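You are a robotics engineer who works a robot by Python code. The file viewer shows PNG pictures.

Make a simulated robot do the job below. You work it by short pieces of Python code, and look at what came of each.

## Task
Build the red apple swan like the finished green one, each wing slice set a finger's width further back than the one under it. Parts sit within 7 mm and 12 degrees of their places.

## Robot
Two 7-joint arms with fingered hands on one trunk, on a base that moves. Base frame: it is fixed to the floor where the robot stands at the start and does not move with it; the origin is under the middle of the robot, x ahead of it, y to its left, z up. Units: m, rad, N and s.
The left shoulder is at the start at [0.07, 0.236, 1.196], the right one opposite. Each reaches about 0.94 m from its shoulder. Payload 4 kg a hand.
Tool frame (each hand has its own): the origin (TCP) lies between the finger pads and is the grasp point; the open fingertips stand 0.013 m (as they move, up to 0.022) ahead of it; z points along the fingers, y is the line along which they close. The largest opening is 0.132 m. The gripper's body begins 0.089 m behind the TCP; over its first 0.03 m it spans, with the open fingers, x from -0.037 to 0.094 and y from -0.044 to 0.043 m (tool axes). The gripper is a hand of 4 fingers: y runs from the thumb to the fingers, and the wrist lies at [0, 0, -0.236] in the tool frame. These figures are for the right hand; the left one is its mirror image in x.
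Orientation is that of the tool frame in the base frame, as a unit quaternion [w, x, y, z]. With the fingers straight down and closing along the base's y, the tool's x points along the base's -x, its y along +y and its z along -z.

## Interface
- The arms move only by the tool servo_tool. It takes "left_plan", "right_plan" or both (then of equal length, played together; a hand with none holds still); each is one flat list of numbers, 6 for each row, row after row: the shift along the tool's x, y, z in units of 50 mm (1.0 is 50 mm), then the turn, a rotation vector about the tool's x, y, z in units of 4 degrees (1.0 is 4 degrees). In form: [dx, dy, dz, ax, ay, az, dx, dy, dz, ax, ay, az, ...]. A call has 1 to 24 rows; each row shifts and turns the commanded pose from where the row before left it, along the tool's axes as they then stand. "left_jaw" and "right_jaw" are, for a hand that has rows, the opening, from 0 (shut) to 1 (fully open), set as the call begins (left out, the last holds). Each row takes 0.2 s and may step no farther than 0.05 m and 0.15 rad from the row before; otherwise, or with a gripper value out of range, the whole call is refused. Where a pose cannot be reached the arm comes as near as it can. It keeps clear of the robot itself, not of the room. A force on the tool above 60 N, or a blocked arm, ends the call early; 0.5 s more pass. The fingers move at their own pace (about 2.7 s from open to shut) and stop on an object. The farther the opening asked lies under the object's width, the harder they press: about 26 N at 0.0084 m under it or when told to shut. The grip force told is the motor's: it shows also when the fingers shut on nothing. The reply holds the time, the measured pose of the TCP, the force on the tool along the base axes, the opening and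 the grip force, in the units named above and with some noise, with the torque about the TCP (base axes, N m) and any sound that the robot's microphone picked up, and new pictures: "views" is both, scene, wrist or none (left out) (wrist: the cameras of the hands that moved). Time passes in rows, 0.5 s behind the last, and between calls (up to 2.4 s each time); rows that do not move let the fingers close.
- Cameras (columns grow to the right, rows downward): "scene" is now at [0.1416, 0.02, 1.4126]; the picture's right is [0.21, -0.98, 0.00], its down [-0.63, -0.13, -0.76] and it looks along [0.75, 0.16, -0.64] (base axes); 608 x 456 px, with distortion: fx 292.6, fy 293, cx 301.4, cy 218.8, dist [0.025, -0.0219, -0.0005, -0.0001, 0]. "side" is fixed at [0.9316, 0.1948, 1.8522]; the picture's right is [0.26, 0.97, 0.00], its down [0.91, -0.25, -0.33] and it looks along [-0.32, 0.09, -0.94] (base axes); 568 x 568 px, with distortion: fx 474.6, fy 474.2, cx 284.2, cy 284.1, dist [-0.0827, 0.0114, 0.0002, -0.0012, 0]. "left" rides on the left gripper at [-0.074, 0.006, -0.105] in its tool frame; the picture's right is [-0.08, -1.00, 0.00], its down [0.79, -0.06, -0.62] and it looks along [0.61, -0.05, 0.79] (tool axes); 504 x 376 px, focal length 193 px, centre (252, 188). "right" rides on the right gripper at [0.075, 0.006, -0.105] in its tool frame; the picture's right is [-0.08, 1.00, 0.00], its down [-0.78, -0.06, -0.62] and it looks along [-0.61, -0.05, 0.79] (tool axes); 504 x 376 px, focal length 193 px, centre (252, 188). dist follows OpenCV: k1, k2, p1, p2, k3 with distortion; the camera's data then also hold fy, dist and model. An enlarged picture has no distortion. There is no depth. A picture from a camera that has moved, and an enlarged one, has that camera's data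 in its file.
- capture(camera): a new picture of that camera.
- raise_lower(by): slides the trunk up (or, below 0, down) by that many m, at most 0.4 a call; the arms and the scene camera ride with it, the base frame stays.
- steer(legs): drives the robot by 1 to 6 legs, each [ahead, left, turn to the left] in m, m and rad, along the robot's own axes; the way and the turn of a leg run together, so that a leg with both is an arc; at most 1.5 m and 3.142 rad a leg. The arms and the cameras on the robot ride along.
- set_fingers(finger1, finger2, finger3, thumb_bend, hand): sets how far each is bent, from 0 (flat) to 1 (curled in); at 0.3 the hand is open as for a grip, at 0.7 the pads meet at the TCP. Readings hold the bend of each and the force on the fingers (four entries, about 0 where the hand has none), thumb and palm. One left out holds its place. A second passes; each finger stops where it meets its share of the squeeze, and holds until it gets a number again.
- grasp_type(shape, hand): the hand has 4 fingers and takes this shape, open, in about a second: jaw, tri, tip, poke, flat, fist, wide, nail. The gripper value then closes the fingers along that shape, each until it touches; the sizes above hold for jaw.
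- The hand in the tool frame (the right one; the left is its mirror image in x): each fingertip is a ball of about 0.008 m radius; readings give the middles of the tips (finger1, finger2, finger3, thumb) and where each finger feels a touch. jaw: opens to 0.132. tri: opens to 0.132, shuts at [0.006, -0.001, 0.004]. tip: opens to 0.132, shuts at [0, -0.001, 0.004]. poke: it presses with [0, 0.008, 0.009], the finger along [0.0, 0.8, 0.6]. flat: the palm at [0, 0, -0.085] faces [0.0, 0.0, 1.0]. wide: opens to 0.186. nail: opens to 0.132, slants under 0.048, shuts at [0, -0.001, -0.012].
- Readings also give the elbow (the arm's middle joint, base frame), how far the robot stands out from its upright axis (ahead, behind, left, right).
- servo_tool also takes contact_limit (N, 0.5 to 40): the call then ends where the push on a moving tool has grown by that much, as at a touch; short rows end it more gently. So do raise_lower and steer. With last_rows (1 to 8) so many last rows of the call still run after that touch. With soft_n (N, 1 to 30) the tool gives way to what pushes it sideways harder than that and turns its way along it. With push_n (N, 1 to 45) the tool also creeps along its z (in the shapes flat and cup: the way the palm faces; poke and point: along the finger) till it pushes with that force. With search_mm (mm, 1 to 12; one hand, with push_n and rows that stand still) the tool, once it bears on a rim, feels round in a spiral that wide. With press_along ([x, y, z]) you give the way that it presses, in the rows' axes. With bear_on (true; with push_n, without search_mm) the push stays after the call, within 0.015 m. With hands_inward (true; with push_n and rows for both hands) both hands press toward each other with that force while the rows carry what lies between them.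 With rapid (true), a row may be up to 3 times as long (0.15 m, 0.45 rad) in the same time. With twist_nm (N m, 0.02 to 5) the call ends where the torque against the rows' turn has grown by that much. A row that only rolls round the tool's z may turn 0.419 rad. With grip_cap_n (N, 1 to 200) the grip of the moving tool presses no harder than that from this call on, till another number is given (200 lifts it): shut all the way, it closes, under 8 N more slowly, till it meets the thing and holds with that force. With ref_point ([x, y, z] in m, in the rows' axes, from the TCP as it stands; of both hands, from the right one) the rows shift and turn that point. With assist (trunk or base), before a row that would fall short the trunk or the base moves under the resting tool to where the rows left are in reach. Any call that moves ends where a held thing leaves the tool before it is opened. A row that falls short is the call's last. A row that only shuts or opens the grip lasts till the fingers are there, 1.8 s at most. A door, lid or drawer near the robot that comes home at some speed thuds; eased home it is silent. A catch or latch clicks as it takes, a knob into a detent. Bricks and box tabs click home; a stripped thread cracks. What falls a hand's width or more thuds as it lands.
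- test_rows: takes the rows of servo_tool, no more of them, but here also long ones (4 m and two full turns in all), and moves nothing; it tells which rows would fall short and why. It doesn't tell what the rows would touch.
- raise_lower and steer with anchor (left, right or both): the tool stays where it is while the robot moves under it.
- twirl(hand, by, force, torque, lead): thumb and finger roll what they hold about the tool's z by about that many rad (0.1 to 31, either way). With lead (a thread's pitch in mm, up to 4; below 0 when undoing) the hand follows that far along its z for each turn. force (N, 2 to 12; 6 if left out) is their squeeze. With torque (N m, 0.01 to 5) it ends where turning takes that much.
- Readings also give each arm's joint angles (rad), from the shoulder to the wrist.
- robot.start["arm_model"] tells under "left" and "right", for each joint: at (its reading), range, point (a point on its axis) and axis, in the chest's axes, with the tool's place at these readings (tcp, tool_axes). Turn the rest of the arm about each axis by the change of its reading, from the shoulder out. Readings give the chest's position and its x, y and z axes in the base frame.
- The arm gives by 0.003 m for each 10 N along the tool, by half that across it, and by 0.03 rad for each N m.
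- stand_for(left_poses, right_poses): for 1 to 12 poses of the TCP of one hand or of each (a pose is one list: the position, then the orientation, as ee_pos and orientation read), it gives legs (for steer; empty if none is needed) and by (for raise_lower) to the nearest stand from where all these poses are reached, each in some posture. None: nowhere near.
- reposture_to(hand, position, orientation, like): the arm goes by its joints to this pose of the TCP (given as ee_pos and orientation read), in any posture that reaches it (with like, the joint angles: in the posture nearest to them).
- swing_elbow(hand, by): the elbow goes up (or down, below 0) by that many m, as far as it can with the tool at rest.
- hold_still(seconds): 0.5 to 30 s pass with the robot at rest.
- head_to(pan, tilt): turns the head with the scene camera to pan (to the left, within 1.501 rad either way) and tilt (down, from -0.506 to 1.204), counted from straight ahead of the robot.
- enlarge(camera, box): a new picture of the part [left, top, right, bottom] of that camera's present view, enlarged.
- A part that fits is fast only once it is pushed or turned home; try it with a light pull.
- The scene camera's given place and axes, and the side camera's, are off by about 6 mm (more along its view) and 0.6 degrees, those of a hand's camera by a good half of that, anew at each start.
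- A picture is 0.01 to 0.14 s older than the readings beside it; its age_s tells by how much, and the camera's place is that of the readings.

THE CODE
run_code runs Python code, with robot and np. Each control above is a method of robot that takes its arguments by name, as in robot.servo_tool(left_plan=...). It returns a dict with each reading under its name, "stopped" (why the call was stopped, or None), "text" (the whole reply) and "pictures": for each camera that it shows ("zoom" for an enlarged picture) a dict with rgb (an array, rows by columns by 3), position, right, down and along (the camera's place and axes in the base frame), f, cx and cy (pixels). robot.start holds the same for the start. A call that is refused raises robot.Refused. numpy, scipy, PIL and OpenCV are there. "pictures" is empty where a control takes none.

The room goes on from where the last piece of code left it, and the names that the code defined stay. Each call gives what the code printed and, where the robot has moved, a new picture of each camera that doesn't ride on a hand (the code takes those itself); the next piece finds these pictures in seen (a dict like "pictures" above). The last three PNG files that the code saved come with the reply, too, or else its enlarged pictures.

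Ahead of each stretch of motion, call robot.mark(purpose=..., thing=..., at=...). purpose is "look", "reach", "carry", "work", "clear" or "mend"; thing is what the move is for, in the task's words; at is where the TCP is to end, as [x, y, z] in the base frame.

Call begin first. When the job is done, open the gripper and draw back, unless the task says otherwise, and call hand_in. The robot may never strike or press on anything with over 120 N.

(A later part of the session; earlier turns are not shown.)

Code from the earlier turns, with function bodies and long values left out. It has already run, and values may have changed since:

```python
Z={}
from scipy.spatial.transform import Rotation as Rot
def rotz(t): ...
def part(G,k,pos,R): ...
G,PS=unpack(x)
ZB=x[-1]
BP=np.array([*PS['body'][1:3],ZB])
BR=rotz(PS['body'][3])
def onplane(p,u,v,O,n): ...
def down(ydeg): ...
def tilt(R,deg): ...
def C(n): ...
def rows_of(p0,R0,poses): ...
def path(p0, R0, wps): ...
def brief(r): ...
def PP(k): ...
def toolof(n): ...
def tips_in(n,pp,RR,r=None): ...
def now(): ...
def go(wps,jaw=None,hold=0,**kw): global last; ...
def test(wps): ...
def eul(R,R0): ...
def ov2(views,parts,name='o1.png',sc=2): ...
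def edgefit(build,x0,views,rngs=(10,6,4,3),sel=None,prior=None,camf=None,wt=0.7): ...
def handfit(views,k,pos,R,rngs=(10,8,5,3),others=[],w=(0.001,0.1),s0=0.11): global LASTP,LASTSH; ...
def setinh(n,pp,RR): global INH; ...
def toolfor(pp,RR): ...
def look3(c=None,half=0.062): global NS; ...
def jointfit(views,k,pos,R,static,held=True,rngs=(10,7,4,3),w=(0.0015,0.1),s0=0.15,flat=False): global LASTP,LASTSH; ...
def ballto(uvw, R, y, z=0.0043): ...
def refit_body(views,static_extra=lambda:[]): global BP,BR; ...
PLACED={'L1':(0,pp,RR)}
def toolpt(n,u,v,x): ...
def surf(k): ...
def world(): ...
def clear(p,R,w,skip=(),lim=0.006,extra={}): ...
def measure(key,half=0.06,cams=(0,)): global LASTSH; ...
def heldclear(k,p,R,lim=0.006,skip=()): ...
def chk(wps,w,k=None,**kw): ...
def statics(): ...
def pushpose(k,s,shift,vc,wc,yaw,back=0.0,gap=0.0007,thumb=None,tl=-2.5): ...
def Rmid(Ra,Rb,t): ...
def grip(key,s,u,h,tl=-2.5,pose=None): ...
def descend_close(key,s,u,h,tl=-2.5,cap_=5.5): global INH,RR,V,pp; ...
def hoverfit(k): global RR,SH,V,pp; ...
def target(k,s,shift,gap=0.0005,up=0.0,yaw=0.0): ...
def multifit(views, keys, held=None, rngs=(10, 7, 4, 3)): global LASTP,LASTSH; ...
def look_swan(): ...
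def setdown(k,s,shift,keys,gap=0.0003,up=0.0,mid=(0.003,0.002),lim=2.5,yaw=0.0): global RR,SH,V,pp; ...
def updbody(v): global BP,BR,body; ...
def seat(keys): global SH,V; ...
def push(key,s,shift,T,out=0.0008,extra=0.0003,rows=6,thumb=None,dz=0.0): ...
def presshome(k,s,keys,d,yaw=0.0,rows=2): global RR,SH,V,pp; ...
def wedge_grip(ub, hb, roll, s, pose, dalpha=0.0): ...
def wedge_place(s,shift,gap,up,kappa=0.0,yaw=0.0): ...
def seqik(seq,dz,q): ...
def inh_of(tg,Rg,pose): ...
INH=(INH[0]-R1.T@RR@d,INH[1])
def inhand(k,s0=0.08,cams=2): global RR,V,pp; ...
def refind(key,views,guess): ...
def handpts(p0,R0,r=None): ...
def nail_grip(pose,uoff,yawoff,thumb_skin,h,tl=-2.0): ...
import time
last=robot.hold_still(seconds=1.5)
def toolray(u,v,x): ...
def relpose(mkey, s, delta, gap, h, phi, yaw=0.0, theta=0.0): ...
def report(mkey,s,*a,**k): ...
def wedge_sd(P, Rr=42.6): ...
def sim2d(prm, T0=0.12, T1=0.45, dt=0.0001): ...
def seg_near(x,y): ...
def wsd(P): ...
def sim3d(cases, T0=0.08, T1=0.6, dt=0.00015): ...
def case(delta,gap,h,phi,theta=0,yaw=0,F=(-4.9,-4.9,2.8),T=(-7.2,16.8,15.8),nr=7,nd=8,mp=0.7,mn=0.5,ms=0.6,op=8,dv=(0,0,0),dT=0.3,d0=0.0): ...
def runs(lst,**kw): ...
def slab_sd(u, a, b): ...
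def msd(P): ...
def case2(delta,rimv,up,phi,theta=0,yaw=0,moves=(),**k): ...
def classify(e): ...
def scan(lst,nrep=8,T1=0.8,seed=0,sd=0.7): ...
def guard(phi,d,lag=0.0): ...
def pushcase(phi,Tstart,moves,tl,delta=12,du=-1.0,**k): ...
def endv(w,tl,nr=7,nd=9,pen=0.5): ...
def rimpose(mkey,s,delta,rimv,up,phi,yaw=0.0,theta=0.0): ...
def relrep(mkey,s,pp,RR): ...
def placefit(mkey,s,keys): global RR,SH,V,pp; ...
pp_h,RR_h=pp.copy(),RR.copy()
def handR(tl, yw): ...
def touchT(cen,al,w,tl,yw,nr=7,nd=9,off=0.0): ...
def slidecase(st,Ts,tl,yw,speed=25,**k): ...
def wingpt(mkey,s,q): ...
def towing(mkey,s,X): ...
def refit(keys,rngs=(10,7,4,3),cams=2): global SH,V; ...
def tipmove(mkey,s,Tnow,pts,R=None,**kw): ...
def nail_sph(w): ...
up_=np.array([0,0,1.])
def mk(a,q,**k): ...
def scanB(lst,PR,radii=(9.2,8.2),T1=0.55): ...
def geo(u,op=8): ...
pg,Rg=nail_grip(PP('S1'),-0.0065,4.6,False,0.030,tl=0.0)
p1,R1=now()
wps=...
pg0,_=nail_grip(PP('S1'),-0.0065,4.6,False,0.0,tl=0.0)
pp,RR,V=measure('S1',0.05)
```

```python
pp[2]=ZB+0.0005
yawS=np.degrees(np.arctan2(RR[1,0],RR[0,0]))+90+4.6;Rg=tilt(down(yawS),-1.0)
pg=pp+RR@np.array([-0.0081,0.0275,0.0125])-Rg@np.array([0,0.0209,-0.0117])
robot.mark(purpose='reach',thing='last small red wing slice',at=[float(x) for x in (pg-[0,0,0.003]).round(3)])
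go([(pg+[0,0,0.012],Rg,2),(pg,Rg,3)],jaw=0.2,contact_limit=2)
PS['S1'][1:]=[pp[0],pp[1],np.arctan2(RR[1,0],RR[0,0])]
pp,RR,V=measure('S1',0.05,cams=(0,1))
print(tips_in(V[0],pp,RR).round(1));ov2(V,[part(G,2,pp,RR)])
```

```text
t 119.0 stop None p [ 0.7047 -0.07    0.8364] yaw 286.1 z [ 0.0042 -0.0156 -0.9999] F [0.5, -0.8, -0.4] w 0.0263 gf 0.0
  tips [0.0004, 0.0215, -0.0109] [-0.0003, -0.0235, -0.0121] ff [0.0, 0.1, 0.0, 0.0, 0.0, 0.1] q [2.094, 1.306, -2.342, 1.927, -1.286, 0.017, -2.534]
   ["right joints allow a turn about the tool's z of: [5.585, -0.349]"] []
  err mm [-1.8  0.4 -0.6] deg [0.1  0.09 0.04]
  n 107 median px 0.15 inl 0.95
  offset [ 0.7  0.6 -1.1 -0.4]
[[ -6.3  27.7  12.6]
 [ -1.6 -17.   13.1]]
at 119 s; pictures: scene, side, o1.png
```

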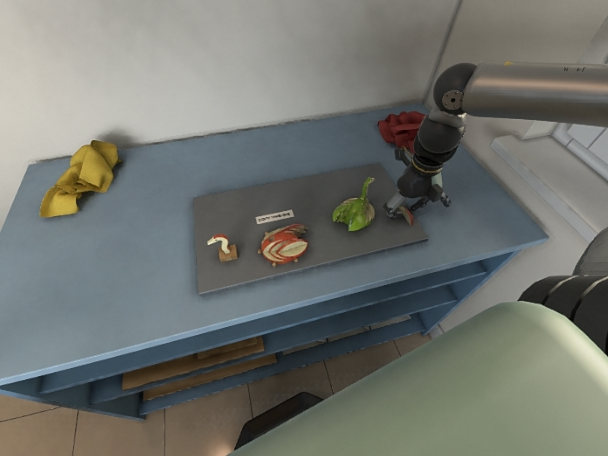

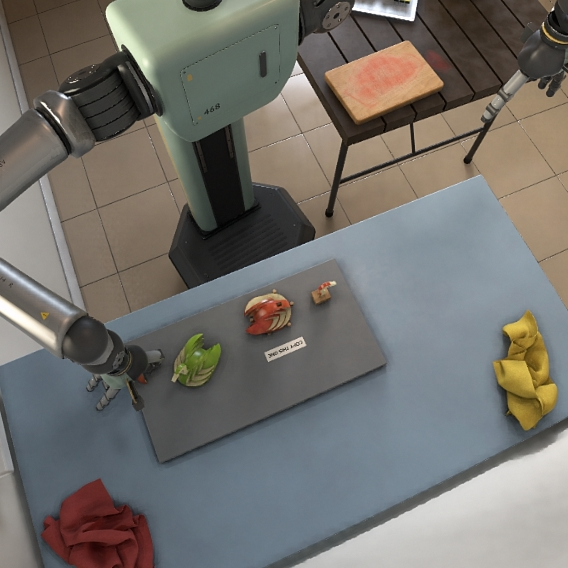

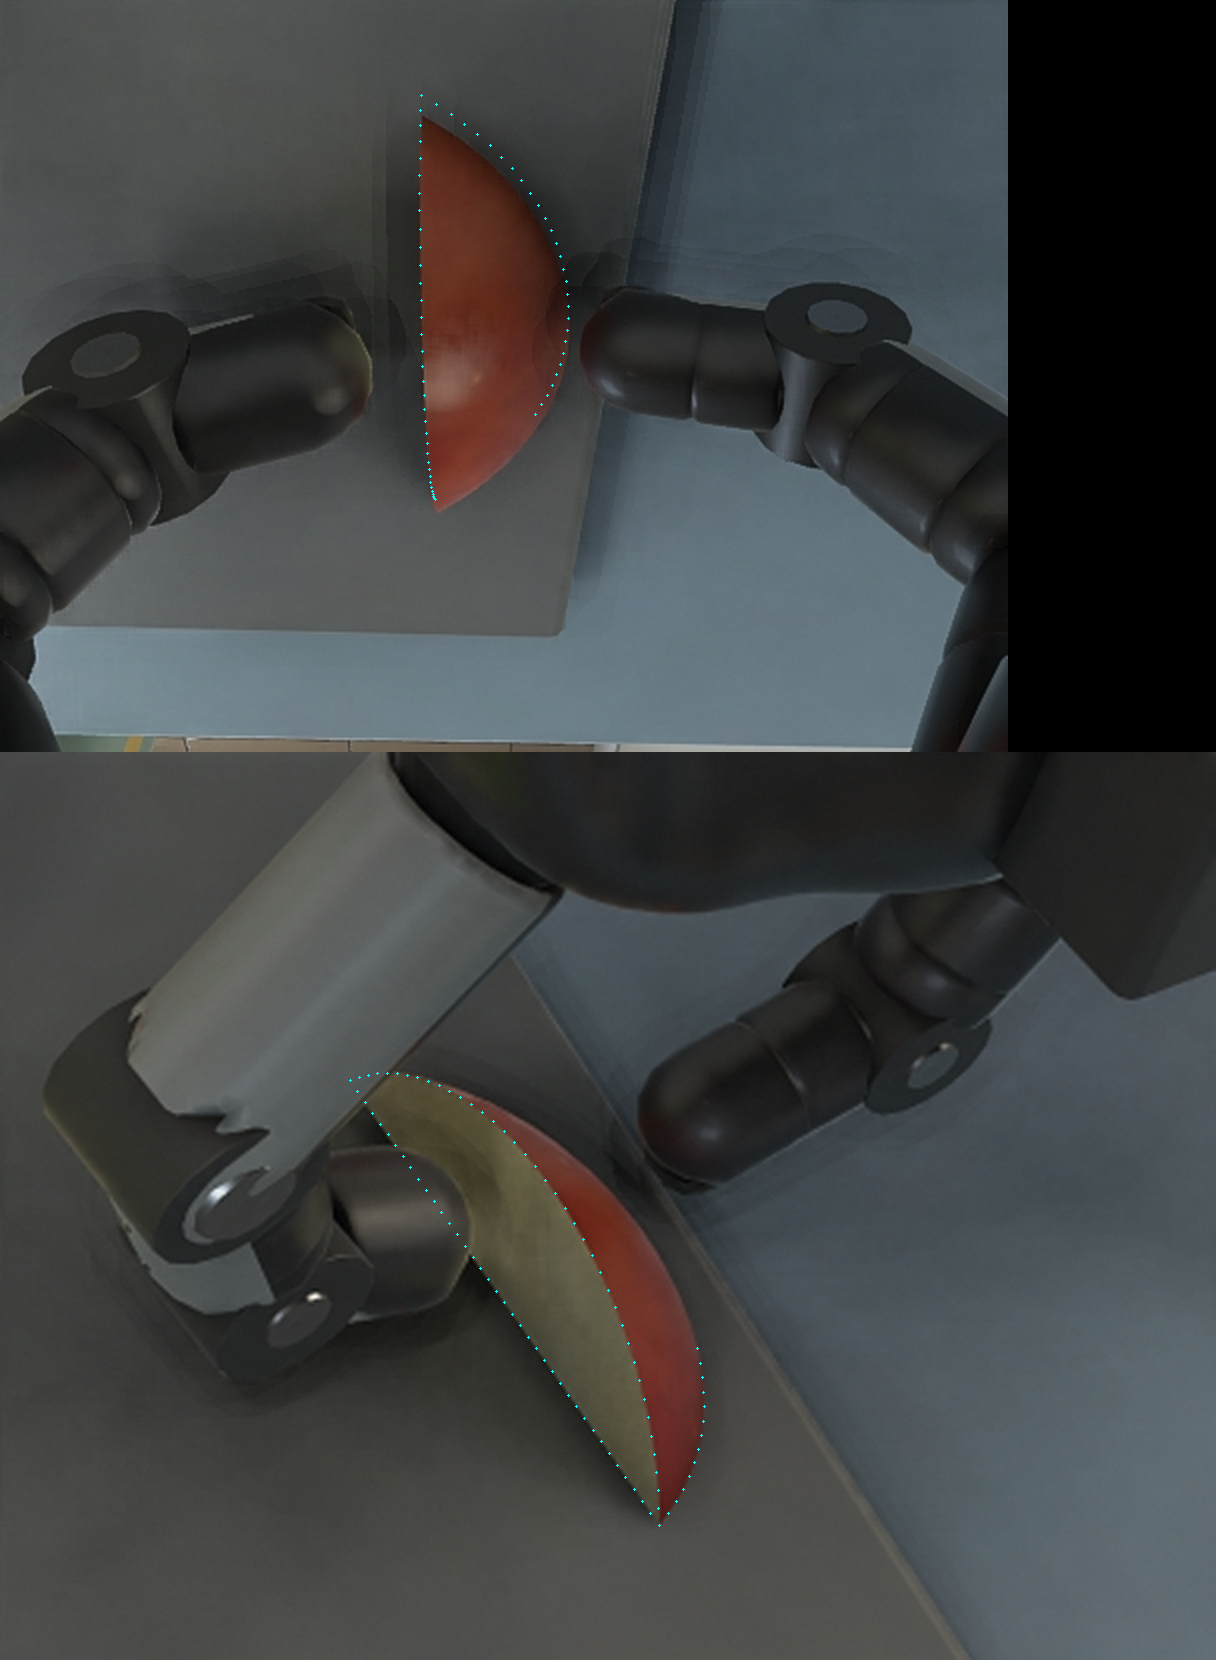

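```python
Vr=V[:1];p_,R_=pp.copy(),RR.copy()
x=edgefit(lambda x:[part(G,2,p_+x[:3],rotz(x[3])@R_)],np.zeros(4),Vr,rngs=(14,10,7,4,3),sel=[0],prior=lambda x:x/np.array([.004,.004,.002,.03]))
pp,RR=p_+x[:3],rotz(x[3])@R_;print(x*1000,(pp[2]-ZB)*1000);print(tips_in(V[0],pp,RR).round(1));ov2(Vr,[part(G,2,pp,RR)])
```

```text
n 61 median px 0.07 inl 1.0
[-1.9725 -0.5215  0.824   5.8614] -0.23211622698837697
[[ -8.1  27.6  11.8]
 [ -3.8 -17.2  12.3]]
at 119 s; pictures: o1.png
```

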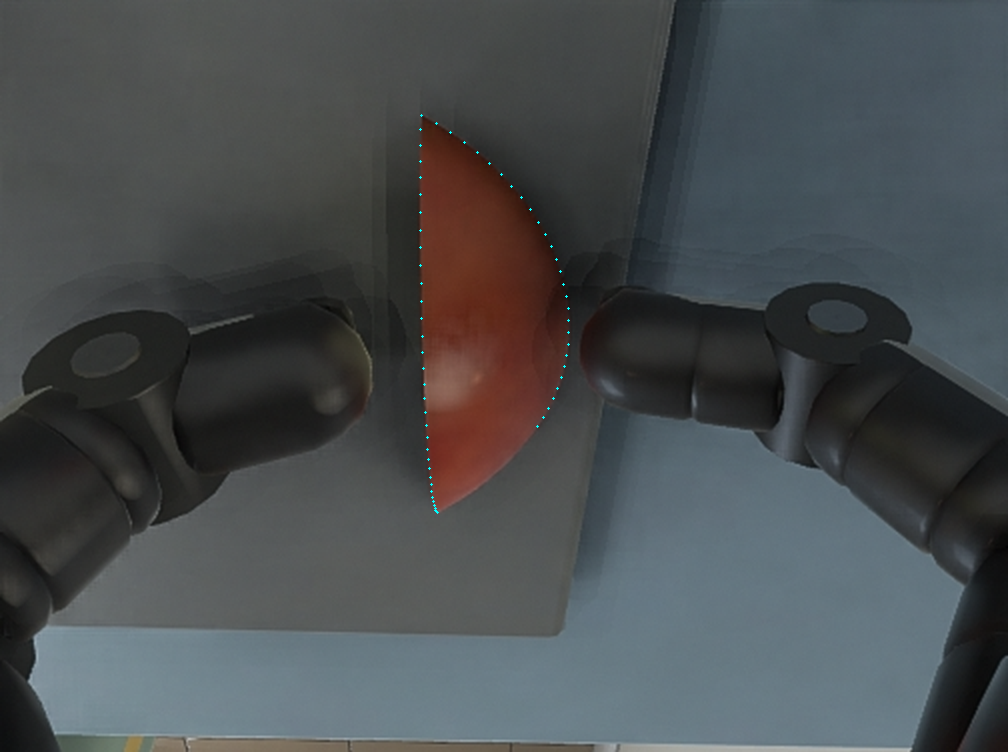

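```python
last=robot.servo_tool(right_plan=[0,-0.03,0,0,0,0]+[0.0]*18,push_n=3);brief(last)
def handonly(k=2):
    global V,pp,RR
    V=look3(pp+RR@np.array([0,0.008,0.008]),0.05);p_,R_=pp.copy(),RR.copy()
    x=edgefit(lambda x:[part(G,k,p_+x[:3],rotz(x[3])@R_)],np.zeros(4),V[:1],rngs=(14,10,7,4,3),sel=[0],prior=lambda x:x/np.array([.004,.004,.002,.03]))
    pp,RR=p_+x[:3],rotz(x[3])@R_;print((pp[2]-ZB)*1000,tips_in(V[0],pp,RR).round(1).tolist());ov2(V[:2],[part(G,k,pp,RR)])
handonly()
```

```text
t 120.3 stop None p [ 0.7038 -0.069   0.8323] yaw 286.1 z [ 0.0042 -0.0156 -0.9999] F [-0.4, -0.4, 0.4] w 0.0268 gf 0.1
  tips [0.0004, 0.0215, -0.0109] [-0.0003, -0.0235, -0.0121] ff [0.0, 0.1, 0.1, 0.1, 1.4, 0.0] q [2.082, 1.3, -2.344, 1.925, -1.272, 0.014, -2.531]
   ["right joints allow a turn about the tool's z of: [5.411, -0.349]"] ['right_touch: [-, -, -, [0.0, -0.0231, -0.003]]']
  n 54 median px 0.13 inl 1.0
-0.5274587008986531 [[-8.1, 26.1, 7.8], [-3.7, -18.7, 8.3]]
at 120 s; pictures: scene, side, o1.png
```

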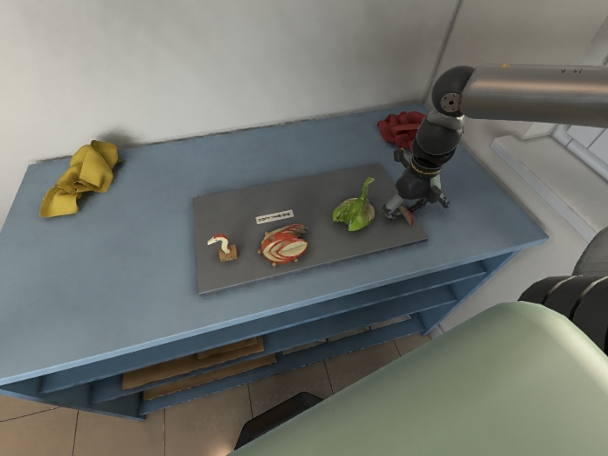

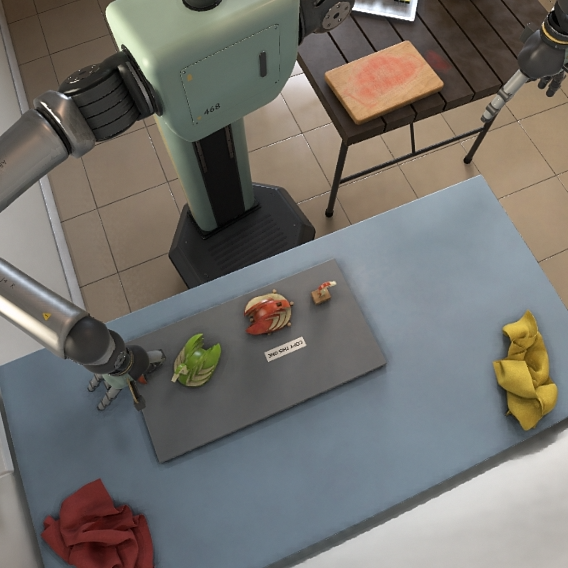

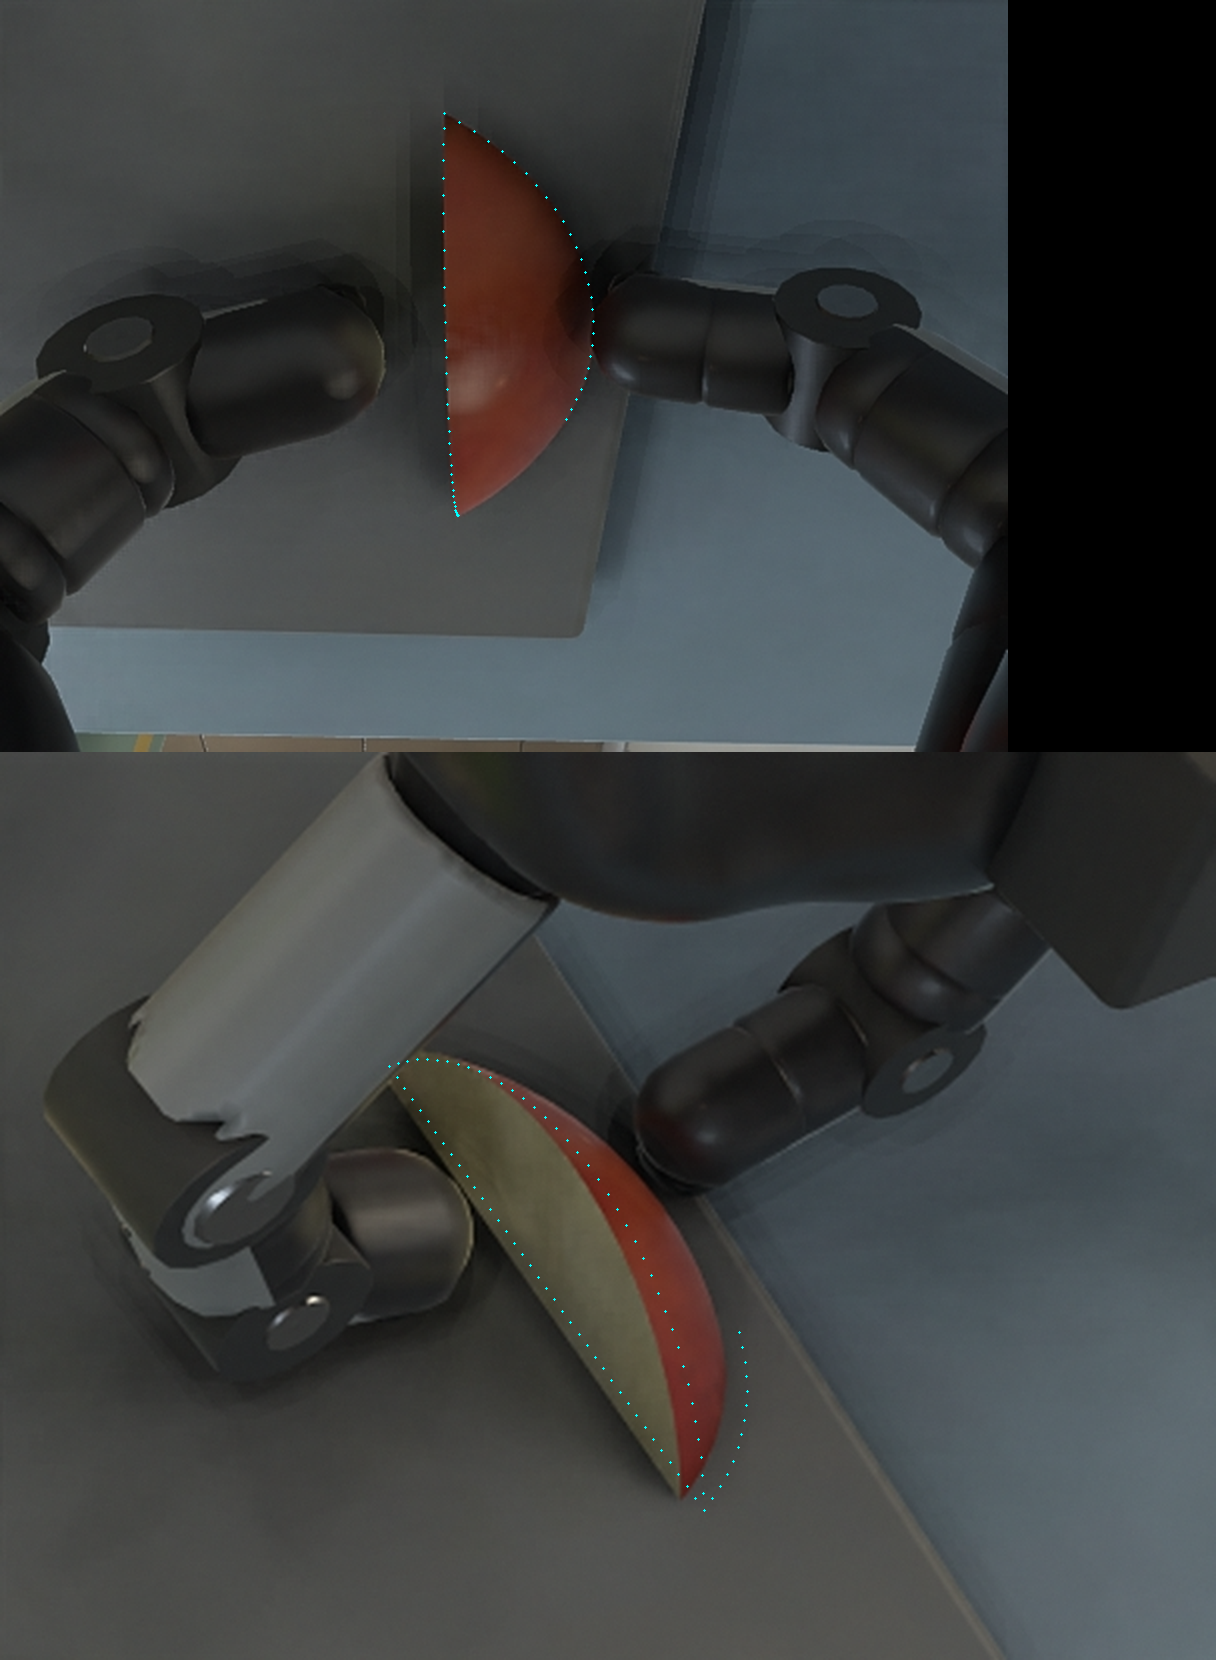

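```python
go([],jaw=0.0,hold=4,push_n=3,grip_cap_n=5)
V=look3(pp+RR@np.array([0,0.008,0.008]),0.05)
pp0,RR0=pp.copy(),RR.copy();PC=np.array([0,-0.001,-0.0085])
K=Rot.from_rotvec([-np.radians(17),0,0]).as_matrix()
pq,Rr=handfit(V[:2],2,pp+RR@np.array([0,-0.004,0.0055]),RR@K,rngs=(16,12,8,5,3),w=(0.004,0.3),s0=0.15)
print(tips_in(V[0],pq,Rr).round(1),'z',(pq[2]-ZB)*1000,'up',Rr[2].round(3),eul(Rr,RR0));ov2(V[:2],LASTP)
```

```text
t 122.8 stop None p [ 0.7044 -0.0685  0.8322] yaw 286.1 z [ 0.0065 -0.0173 -0.9998] F [0.3, -0.5, 4.0] w 0.0114 gf 4.9
  tips [-0.0006, 0.012, -0.0122] [-0.0005, -0.0162, -0.0139] ff [0.0, 4.3, 0.1, 0.0, 3.9, 0.1] q [2.08, 1.299, -2.342, 1.923, -1.272, 0.014, -2.532]
   ["right joints allow a turn about the tool's z of: [5.411, -0.349]"] ['right_touch: [-, [-0.0033, 0.0058, -0.0054], -, [-0.0012, -0.0085, -0.0121]]']
  n 123 median px 0.19 inl 0.98
  squeeze 0.154 shift [ 0.4 -2.2  0.2] turn [ 3.1 -2.6 -4.1] views [-1.  -2.   0.6]
[[-8.  21.3  8.8]
 [-4.1 -6.1  3.1]] z 5.76193198097108 up [ 0.063 -0.238  0.969] [-13.9  -3.2  -3.7]
at 123 s; pictures: scene, side, o1.png
```

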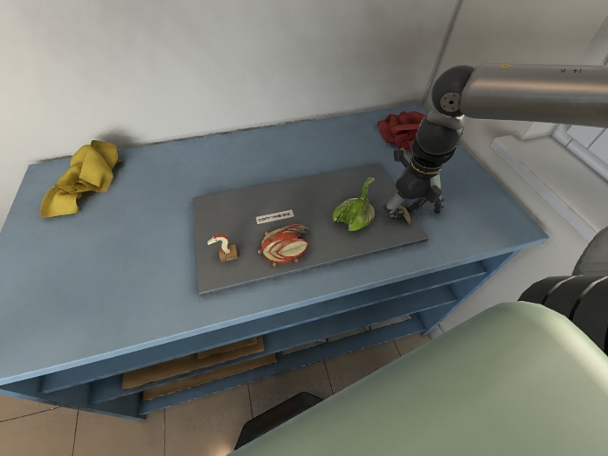

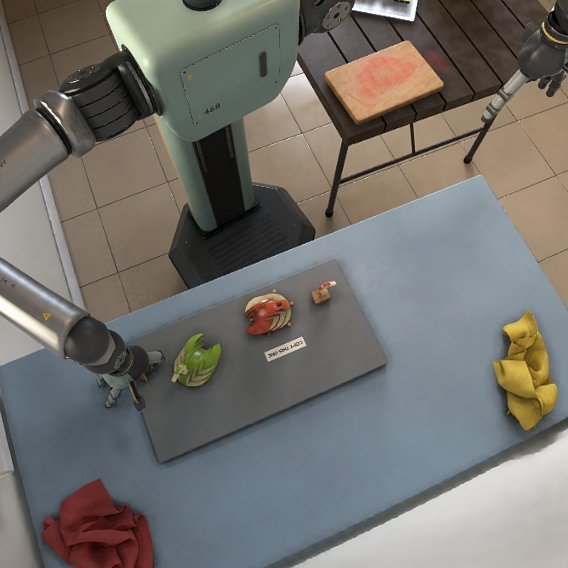

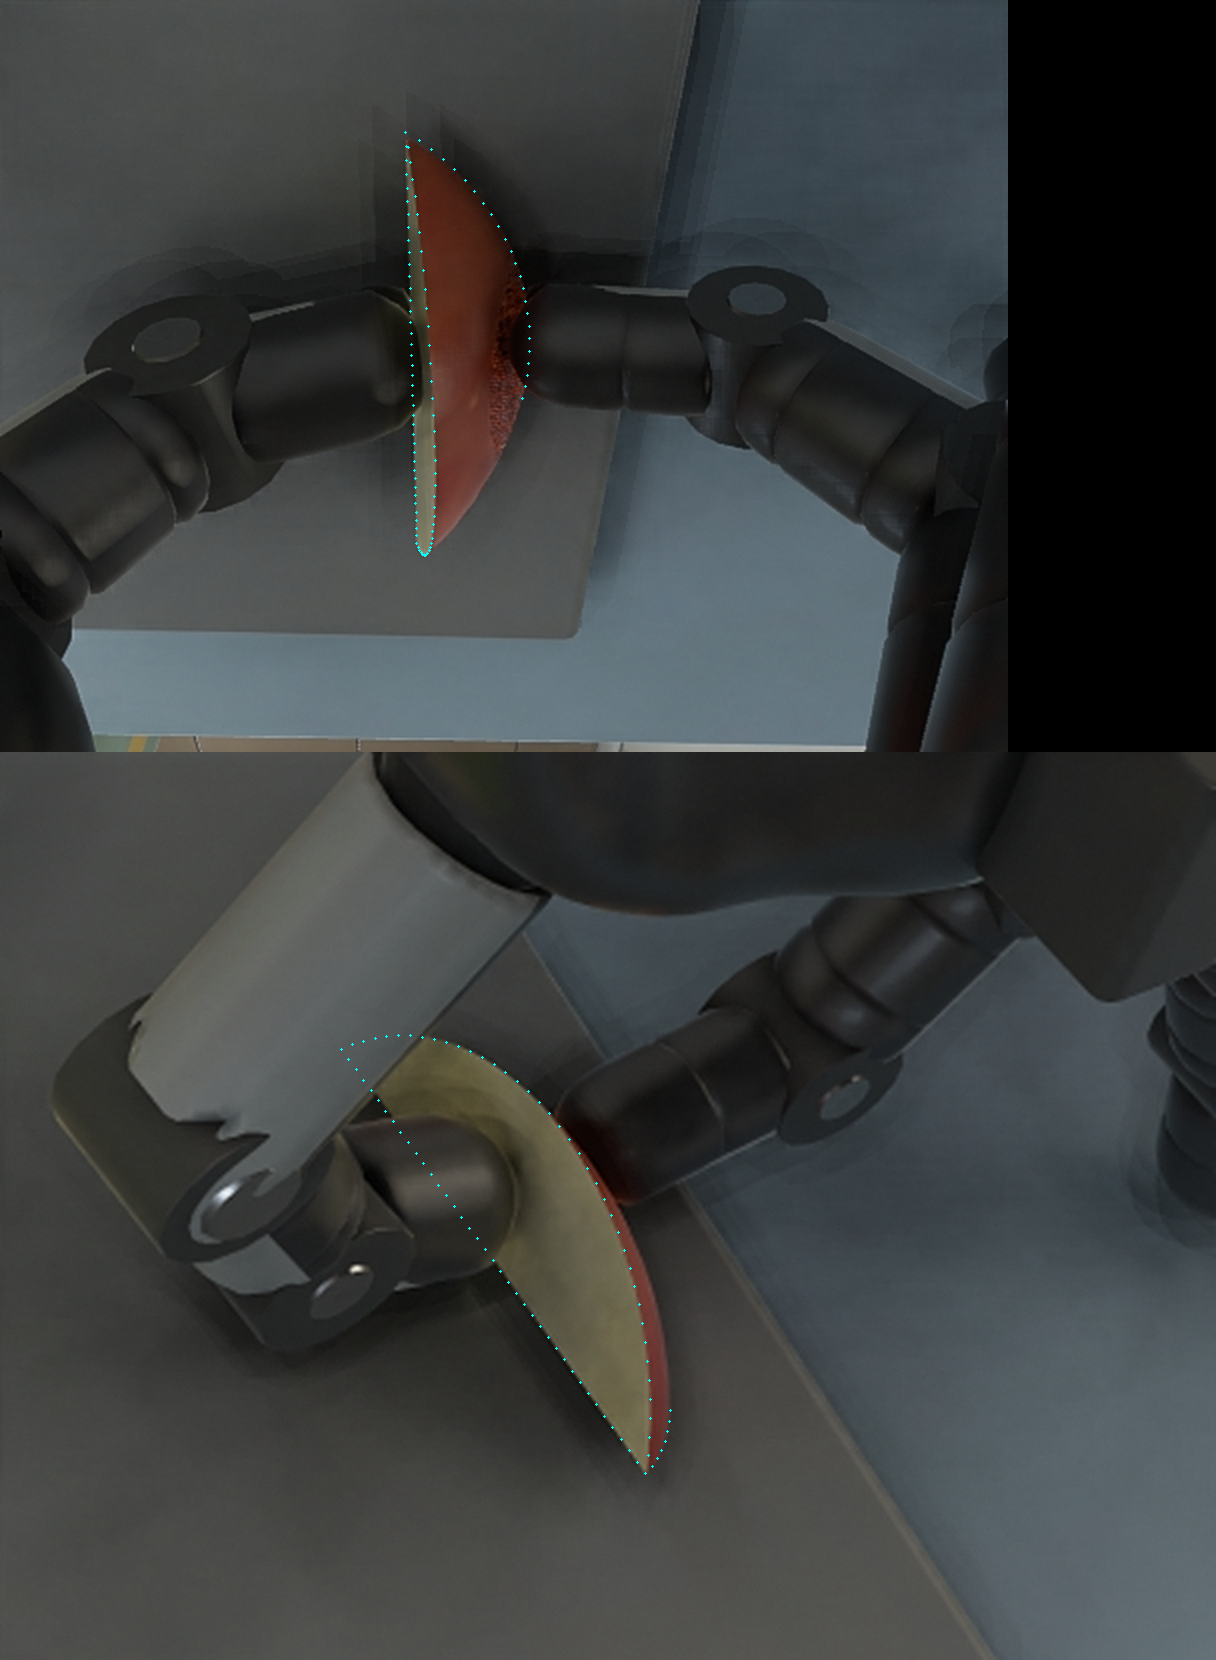

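```python
pp,RR=pq,Rr;setinh(V[0],pp,RR);LOOSE=[]
p1,R1=now()
robot.mark(purpose='carry',thing='last small red wing slice',at=[float(x) for x in (BP+BR@np.array([-0.04,0.03,0.035])).round(3)])
go([(p1+[0,0,0.011],R1,2)],hold=2)
p1,R1=now();V=look3(p1+R1@(INH[0]+INH[1]@np.array([0,0.008,0.008])),0.05);p1,R1=toolof(V[0])
pp,RR=handfit(V[:2],2,p1+R1@INH[0],R1@INH[1]@Rot.from_rotvec([-np.radians(10),0,0]).as_matrix(),rngs=(16,12,8,5,3),w=(0.003,0.3),s0=0.15)
print(tips_in(V[0],pp,RR).round(1).tolist(),'z',round((pp[2]-ZB)*1000,1),'up',RR[2].round(3));ov2(V[:2],LASTP);setinh(V[0],pp,RR);print(last['right_fingertips'])
```

```text
t 123.8 stop None p [ 0.7047 -0.0674  0.8413] yaw 286.1 z [ 0.0042 -0.0156 -0.9999] F [0.5, 0.6, -0.9] w 0.0065 gf 5.4
  tips [0.0003, 0.0111, -0.0107] [-0.0002, -0.0153, -0.0128] ff [0.0, 3.4, 0.0, 0.1, 4.3, 0.0] q [2.098, 1.306, -2.33, 1.93, -1.3, 0.023, -2.529]
   ["right joints allow a turn about the tool's z of: [5.411, -0.349]"] ['right_touch: [-, [-0.0005, 0.0036, -0.0065], -, [-0.0006, -0.0088, -0.0076]]']
  err mm [ 0.7  1.1 -1.9] deg [ 0.1   0.06 -0.14]
  n 122 median px 0.14 inl 1.0
  squeeze 0.127 shift [ 0.1  1.3 -3.5] turn [-6.7 -0.   2.8] views [-0.3 -1.3  0.4]
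[[-8.6, 16.6, 15.1], [-5.5, -6.7, 3.0]] z 12.3 up [ 0.042 -0.512  0.858]
[[0.0233, 0.0866, 0.0], [0.0003, 0.0111, -0.0107], [-0.0234, 0.0818, 0.0011], [-0.0002, -0.0153, -0.0128]]
at 124 s; pictures: scene, side, o1.png
```

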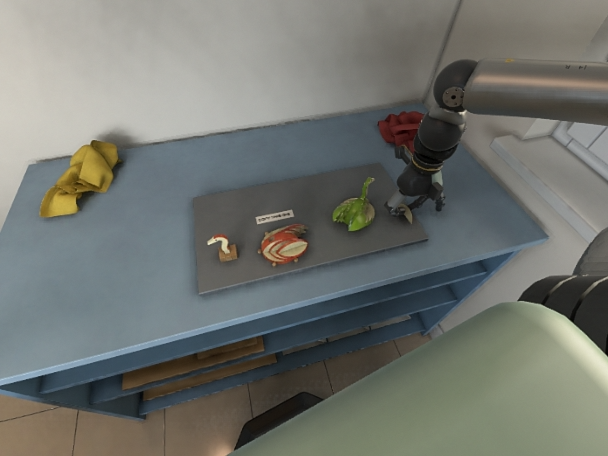

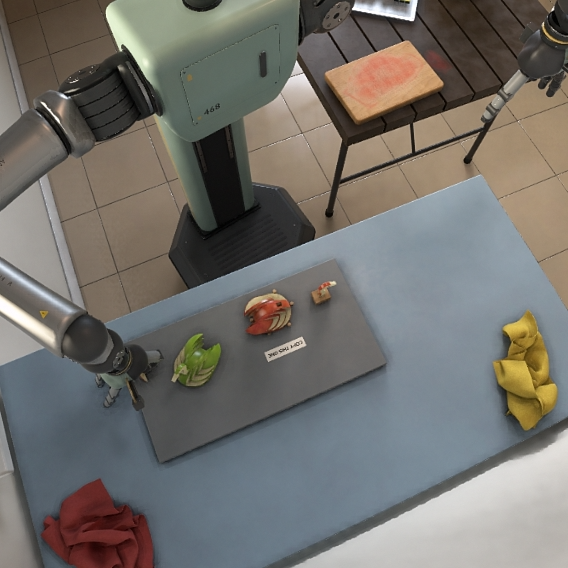

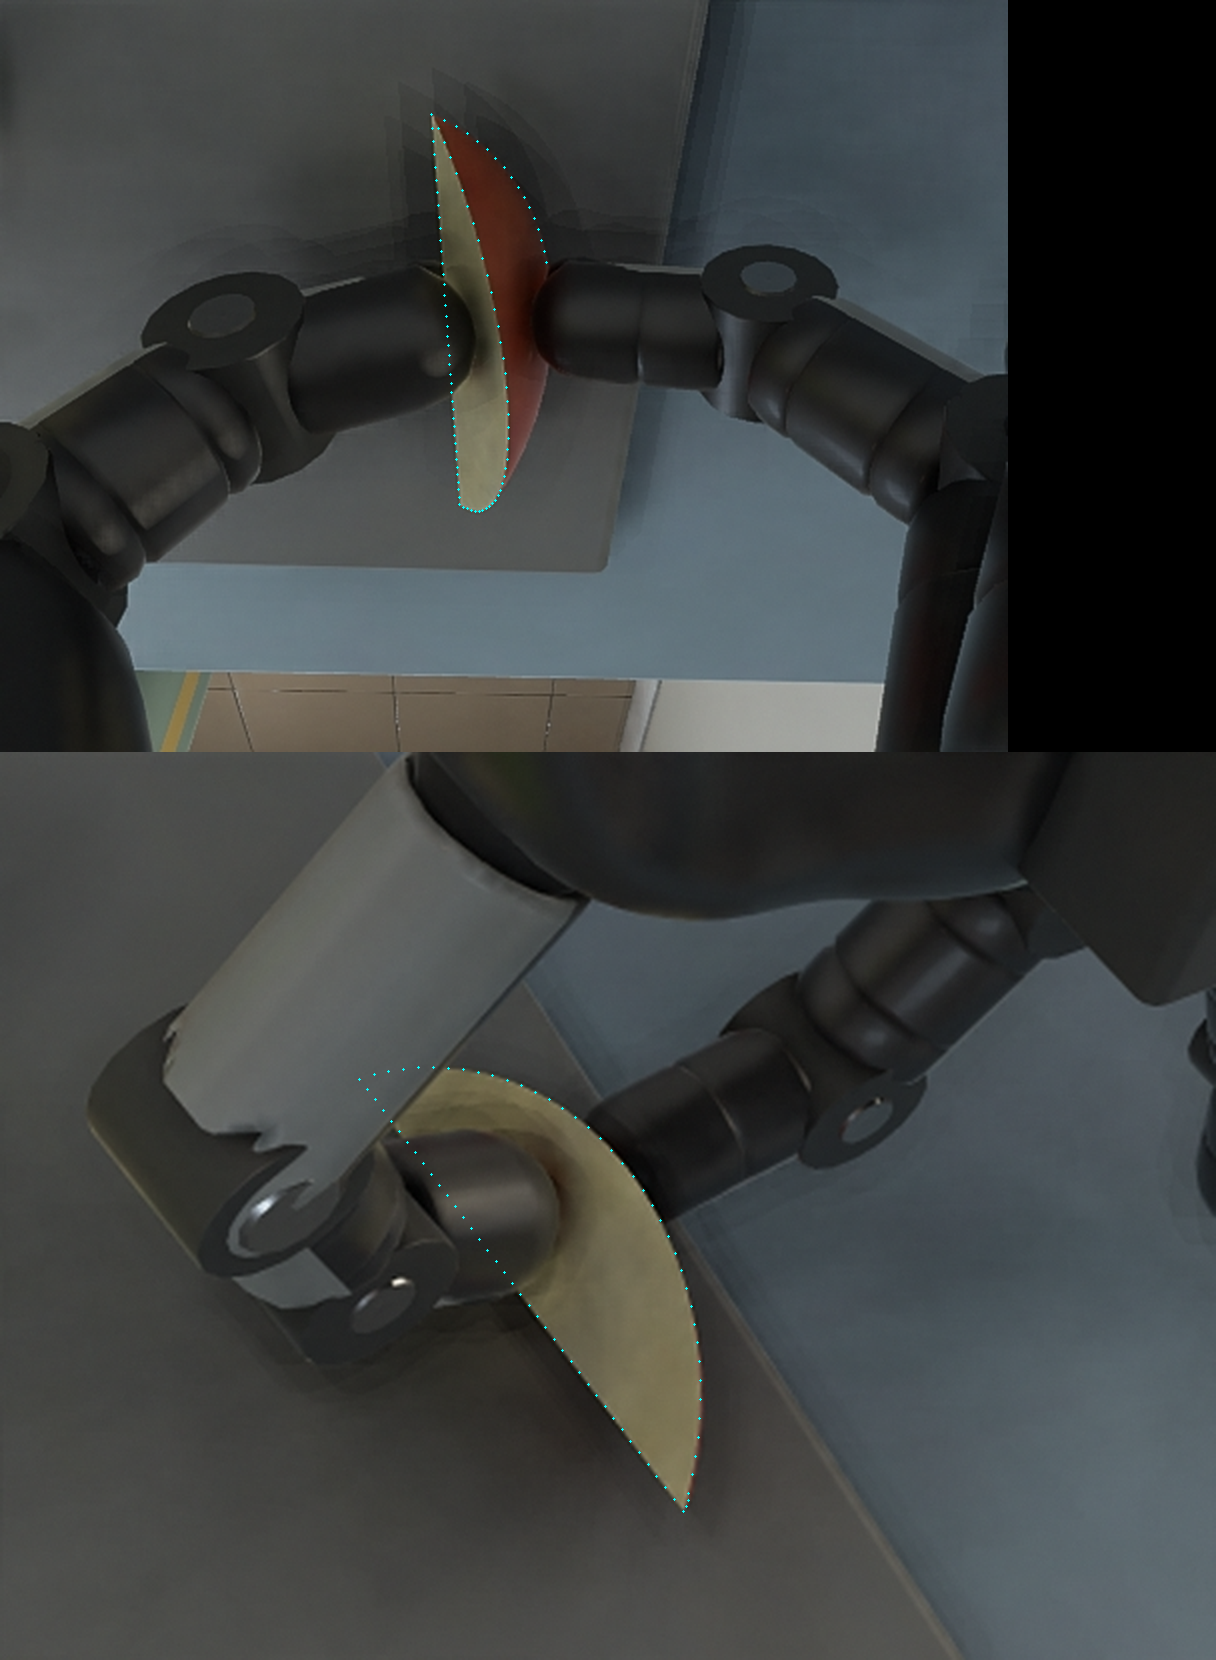

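```python
SPARE=np.array(last['right_fingertips'])[[0,2]]
def rep2(*a,**k):
    p,R=toolfor(*rimpose('M1',1,*a,**k));S_=p+SPARE@R.T;q=(S_-BP)@BR*1000
    print(a,'tilt %.1f yaw %.1f'%(np.degrees(np.arcsin(R[2,1])),np.degrees(np.arctan2(R[1,1],R[0,1]))%360),'spare',q.round().tolist(),'table gap %.1f'%(q[:,2].min()-9.5+19),'\n   shut',{k:(v[0],float(v[1])) for k,v in clear(p,R,0.007).items() if k!='board'},'open',{k:(v[0],float(v[1])) for k,v in clear(p,R,0.017).items() if k!='board'});return p,R
for phi in(53,55,57,59):
    for rv,up in((0.0335,0.0025),(0.035,0.0025)): rep2(0.0115,rv,up,phi)
```

```text
(0.0115, 0.0335, 0.0025, 53) tilt -21.0 yaw 200.6 spare [[-82.0, 105.0, -2.0], [-36.0, 109.0, -5.0]] table gap 4.2 
   shut {'L1': ('tnail', 4.2), 'M1': ('tnail', -0.2)} open {'L1': ('tnail', 2.2), 'M1': ('ttip', -0.6)}
(0.0115, 0.035, 0.0025, 53) tilt -21.0 yaw 200.6 spare [[-83.0, 107.0, -2.0], [-36.0, 110.0, -5.0]] table gap 4.2 
   shut {'L1': ('tnail', 5.1), 'M1': ('tnail', -0.0)} open {'L1': ('tnail', 3.1), 'M1': ('tnail', -0.2)}
(0.0115, 0.0335, 0.0025, 55) tilt -23.0 yaw 200.7 spare [[-82.0, 105.0, -5.0], [-36.0, 108.0, -8.0]] table gap 1.7 
   shut {'L1': ('tnail', 5.0), 'M1': ('tnail', 0.1)} open {'L1': ('tnail', 3.0), 'M1': ('tnail', -0.2)}
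(0.0115, 0.035, 0.0025, 55) tilt -23.0 yaw 200.7 spare [[-82.0, 106.0, -5.0], [-36.0, 109.0, -8.0]] table gap 1.7 
   shut {'L1': ('tnail', 6.0), 'M1': ('tnail', 0.4)} open {'L1': ('tnail', 3.9), 'M1': ('tnail', 0.1)}
(0.0115, 0.0335, 0.0025, 57) tilt -25.0 yaw 200.8 spare [[-82.0, 104.0, -8.0], [-35.0, 107.0, -10.0]] table gap -0.8 
   shut {'L1': ('tnail', 5.8), 'M1': ('tnail', -0.3)} open {'L1': ('tnail', 3.7), 'M1': ('tnail', -0.0)}
(0.0115, 0.035, 0.0025, 57) tilt -25.0 yaw 200.8 spare [[-82.0, 105.0, -8.0], [-36.0, 108.0, -10.0]] table gap -0.8 
   shut {'M1': ('tnail', 0.9)} open {'L1': ('tnail', 4.7), 'M1': ('tnail', -0.2)}
(0.0115, 0.0335, 0.0025, 59) tilt -27.0 yaw 200.9 spare [[-82.0, 102.0, -10.0], [-35.0, 106.0, -13.0]] table gap -3.3 
   shut {'M1': ('tnail', 0.1)} open {'L1': ('tnail', 4.5), 'M1': ('tnail', -0.3)}
(0.0115, 0.035, 0.0025, 59) tilt -27.0 yaw 200.9 spare [[-82.0, 104.0, -10.0], [-35.0, 107.0, -13.0]] table gap -3.3 
   shut {'M1': ('tnail', 1.4)} open {'L1': ('tnail', 5.5), 'M1': ('tnail', 0.3)}
at 124 s; pictures: none, as the robot has not moved
```

```python
def backclr(mkey,s,p,R,thumb):
    out=[]
    for w in(0.007,0.012,0.017):
        nm,X,rad=nail_sph(w);B=X[nm.index('ttip' if thumb else 'ftip')];sg=1 if thumb else -1;e=0.001*thumb
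        N=np.array([B+[x,sg*y,z+e] for x in(-.005,0,.005) for y,z in((0,.0095),(.003,.0093),(.006+e,.0085))])
        W=lambda X:np.array([towing(mkey,s,p+R@x) for x in np.atleast_2d(X)])
        out.append((float((msd(W(B))[0]-8.2-thumb).round(1)),float(msd(W(N)).min().round(1))))
    return out
for phi in(54.5,):
  for d in(0.0115,0.013):
    for rv,up in((0.0335,0.0025),(0.0345,0.0025),(0.0355,0.0025),(0.0345,0.004)):
        p,R=toolfor(*rimpose('M1',1,d,rv,up,phi));print(d,rv,up,backclr('M1',1,p,R,True))
Ih=INH;setinh('r%d_a'%0 if False else V[0],pp,RR)
# S2's release, for comparison
k_=[n for n in Z if n.startswith('r') and n.endswith('_a')]
Mold={'M2o':(1,BP+BR@np.array([-0.0244,-0.017,0.014]),BR@rotz(np.pi)@rotz(np.radians(-6.9)))};PLACED.update(Mold)
Rt=down(175.2);Rt=tilt(Rt,-28.9);pt=pp_h+RR_h@np.array([0.0044,-0.0052,0.0031])-Rt@np.array([0,0.0103,-0.0114]);print('S2 was',backclr('M2o',-1,pt,Rt,False));PLACED.pop('M2o');
```

```text
0.0115 0.0335 0.0025 [(0.5, -0.8), (0.3, -2.1), (0.1, -1.9)]
0.0115 0.0345 0.0025 [(0.9, 0.2), (0.7, -1.7), (0.5, -1.2)]
0.0115 0.0355 0.0025 [(1.4, 1.1), (1.1, -0.8), (0.8, -1.5)]
0.0115 0.0345 0.004 [(2.2, 0.2), (2.0, -0.4), (1.8, -0.6)]
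0.013 0.0335 0.0025 [(1.0, -0.8), (0.8, -1.6), (0.6, -1.5)]
0.013 0.0345 0.0025 [(1.4, 0.2), (1.2, -1.2), (1.0, -1.2)]
0.013 0.0355 0.0025 [(1.9, 1.2), (1.6, -0.8), (1.3, -1.1)]
0.013 0.0345 0.004 [(2.7, 0.4), (2.4, 0.1), (2.3, -0.1)]
S2 was [(2.0, 1.4), (1.0, -1.1), (0.4, -1.7)]
at 124 s; pictures: none, as the robot has not moved
```

```python
rg=np.random.default_rng(11);PR=[dict(nr=rg.uniform(4.3,7),nd=rg.uniform(8.3,10),mp=rg.uniform(.4,1),mn=rg.uniform(.2,.7),ms=rg.uniform(.18,.6),sp=24.5,e=rg.normal(size=3)*[0.4,0.7,0.5]+[0,0.7,0]) for i in range(260)]
t0=time.time();H=sim3d([mk((10.8,35.3,2.7,58,0.8,-0.2),q,F=(-4.4,-5.2,3.1),T=(-6.8,14.4,16.9),op=5.8) for q in PR],T0=0.04,T1=0.5);print(time.time()-t0)
Ee=H[-1];cl=[classify(e) for e in Ee];print({k:cl.count(k) for k in set(cl)})
err=np.sqrt((Ee[:,1]+16.7)**2+(Ee[:,2]-5.9)**2+Ee[:,3]**2+(Ee[:,4]/5)**2+((Ee[:,6]-3.8)/3)**2);top=np.argsort(err)[:12];POST=[PR[j] for j in top]
for j in top: print(err[j].round(1),{k:np.round(v,2) if k=='e' else round(float(v),2) for k,v in PR[j].items()},Ee[j,1:7].round(1))
```

```text
31.51163959503174
{'stand': 61, 'lean': 122, 'fall': 18, 'flat': 59}
0.9 {'nr': 4.52, 'nd': 9.82, 'mp': 0.66, 'mn': 0.27, 'ms': 0.46, 'sp': 24.5, 'e': array([ 0.42,  0.56, -0.41])} [-15.9   5.5  -0.    0.1  -0.1   3.6]
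1.0 {'nr': 6.21, 'nd': 9.89, 'mp': 0.91, 'mn': 0.39, 'ms': 0.34, 'sp': 24.5, 'e': array([0.14, 1.  , 0.19])} [-15.7   5.9  -0.    0.2  -0.1   4.8]
1.1 {'nr': 4.71, 'nd': 9.72, 'mp': 0.73, 'mn': 0.68, 'ms': 0.26, 'sp': 24.5, 'e': array([-0.04,  0.41, -0.14])} [-16.8   6.9   0.    0.6  -0.2   2.9]
1.3 {'nr': 5.49, 'nd': 9.37, 'mp': 0.73, 'mn': 0.35, 'ms': 0.27, 'sp': 24.5, 'e': array([-0.05,  0.3 , -0.03])} [-15.9   5.9  -0.    0.1  -0.1   1. ]
1.3 {'nr': 4.69, 'nd': 9.74, 'mp': 0.64, 'mn': 0.36, 'ms': 0.39, 'sp': 24.5, 'e': array([0.24, 1.04, 0.08])} [-16.9   7.    0.    0.6  -0.3   2.1]
1.4 {'nr': 5.68, 'nd': 9.86, 'mp': 0.79, 'mn': 0.44, 'ms': 0.47, 'sp': 24.5, 'e': array([ 0.37,  0.27, -0.51])} [-16.3   4.5  -0.    0.   -0.1   4. ]
1.4 {'nr': 5.08, 'nd': 9.66, 'mp': 0.65, 'mn': 0.48, 'ms': 0.46, 'sp': 24.5, 'e': array([ 0.08,  0.82, -0.75])} [-15.3   5.4  -0.    0.1  -0.1   3.3]
1.5 {'nr': 4.85, 'nd': 9.61, 'mp': 0.62, 'mn': 0.64, 'ms': 0.28, 'sp': 24.5, 'e': array([0.2 , 0.18, 0.64])} [-16.1   5.1  -0.    0.1  -0.1   0.6]
1.7 {'nr': 4.42, 'nd': 8.79, 'mp': 0.99, 'mn': 0.65, 'ms': 0.42, 'sp': 24.5, 'e': array([ 0.09,  0.42, -0.63])} [-15.2   5.1  -0.    0.1  -0.1   3.8]
1.7 {'nr': 5.35, 'nd': 9.67, 'mp': 0.7, 'mn': 0.57, 'ms': 0.56, 'sp': 24.5, 'e': array([0.62, 0.97, 0.07])} [-16.    4.7  -0.    0.1  -0.1   6.8]
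1.9 {'nr': 5.15, 'nd': 8.97, 'mp': 0.95, 'mn': 0.26, 'ms': 0.22, 'sp': 24.5, 'e': array([0.32, 0.29, 0.29])} [-18.5   6.   -0.    0.4  -0.2   2.4]
1.9 {'nr': 4.4, 'nd': 8.5, 'mp': 0.73, 'mn': 0.52, 'ms': 0.32, 'sp': 24.5, 'e': array([0.08, 1.47, 0.01])} [-15.9   6.8  -0.    0.3  -0.2  -0.6]
at 124 s; pictures: none, as the robot has not moved
```

```python
PB=[dict(q,nr=q['nr']+1,nd=q['nd']+1) for q in POST]
gB=dict(F=(-5.5,-6.7,3.0),T=(-8.6,16.0,15.6),op=5.8)
t0=time.time();H=scanB([((d,rv,up,54.5,th_),gB) for d,th_ in((11,0),(9.5,0),(11,6)) for rv,up in((34.5,2.7),(33.3,3),(32,3.3),(33.3,4.2))],PB,T1=0.5);print(time.time()-t0)
```

```text
(11, 34.5, 2.7, 54.5, 0) -5.5 clr -2.5 l29 s53 l23 [11,2] l32 l45 l32 l32 l24 l39 l18 [14,5]
(11, 33.3, 3, 54.5, 0) -5.5 clr -2.7 l38 s86 l32 l52 l40 l52 l43 l23 l32 l46 [11,1] l24
(11, 32, 3.3, 54.5, 0) -5.5 clr -2.9 l46 s88 l28 s83 l45 s58 l50 l49 l40 l52 l57 l24
(11, 33.3, 4.2, 54.5, 0) -5.5 clr -1.6 l40 s90 [11,1] l56 l39 s88 l46 [11,0] l32 l48 l53 l24
(9.5, 34.5, 2.7, 54.5, 0) -5.5 clr -2.9 l28 s53 l23 l15 l31 l44 l31 l28 l24 l39 [11,1] l20
(9.5, 33.3, 3, 54.5, 0) -5.5 clr -3.1 l38 s86 l19 l52 l40 l52 l42 [10,0] l23 l46 [10,1] l23
(9.5, 32, 3.3, 54.5, 0) -5.5 clr -3.2 l46 s88 [10,1] s83 l47 s58 l50 l49 l40 l52 l57 [11,1]
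(9.5, 33.3, 4.2, 54.5, 0) -5.5 clr -2.0 l39 s90 [10,1] l56 l39 s89 l47 [10,0] l23 l49 l53 l24
(11, 34.5, 2.7, 54.5, 6) -5.5 clr -2.4 l29 s54 [14,3] [14,0] l29 l42 l33 l33 l24 l38 l37 [16,5]
(11, 33.3, 3, 54.5, 6) -5.5 clr -2.6 l37 l50 [15,3] l33 l38 l51 l39 [12,1] l33 l43 [13,0] l24
(11, 32, 3.3, 54.5, 6) -5.5 clr -2.8 l44 s82 l33 s79 l39 l56 l48 l29 l33 l51 l52 l29
(11, 33.3, 4.2, 54.5, 6) -5.5 clr -1.5 l38 s85 l28 s79 l39 s85 l44 [12,1] l33 l46 [13,-0] [14,2]
20.540868520736694
at 124 s; pictures: none, as the robot has not moved
```

```python
ph_,Rh=toolfor(*rimpose('M1',1,0.012,0.0375,0.0085,54,0,1.0))
p1,R1=now();Rl=down(200.7)
wps=[(np.array([0.690,-0.062,0.868]),Rmid(R1,Rl,0.08),2),(np.array([0.640,0.02,0.897]),Rmid(R1,Rmid(Rl,Rh,.5),0.5),5),(np.array([0.615,0.13,0.895]),Rmid(R1,Rmid(Rl,Rh,.8),0.9),5),(ph_+[-0.008,-0.008,0.008],Rmid(Rl,Rh,0.96),3),(ph_,Rh,2)]
chk(wps,0.007,2,lim=0.03);test(wps)
print(ph_,[round(float((p+SPARE@R.T)[:,2].min()-0.0095-ZB)*1000) for p,R in path(p1,R1,wps)],[round(float(((p+SPARE@R.T-BP)@BR)[:,1].min())*1000) for p,R in path(p1,R1,wps)])
print(np.linalg.norm(np.array(rows_of(p1,R1,path(p1,R1,wps))).reshape(-1,6)[:,3:],axis=1).max())
```

```text
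clearance {'board': ('s3tip', -8.4, 16), 'M1': ('tnail', 5.3, 16), 'L1': ('tnail', 11.5, 16), 'body': ('tnail', 18.8, 16), 'L2': ('tknk', 23.3, 16), 'M2': ('tknk', 25.5, 16), 'S2': ('tknk', 29.8, 16)}
every row is in reach
right fingertips at the last pose, as now bent (base frame): [[0.552, 0.14, 0.839], [0.608, 0.187, 0.876], [0.542, 0.185, 0.836], [0.628, 0.195, 0.887]]
[0.6201 0.1904 0.8686] [11, 23, 30, 36, 41, 43, 43, 39, 36, 32, 28, 25, 18, 8, -1, -6, -10] [-31, -19, 0, 19, 39, 57, 73, 85, 97, 106, 114, 119, 119, 119, 118, 115, 109]
1.8239077480233157
at 124 s; pictures: scene, side
```

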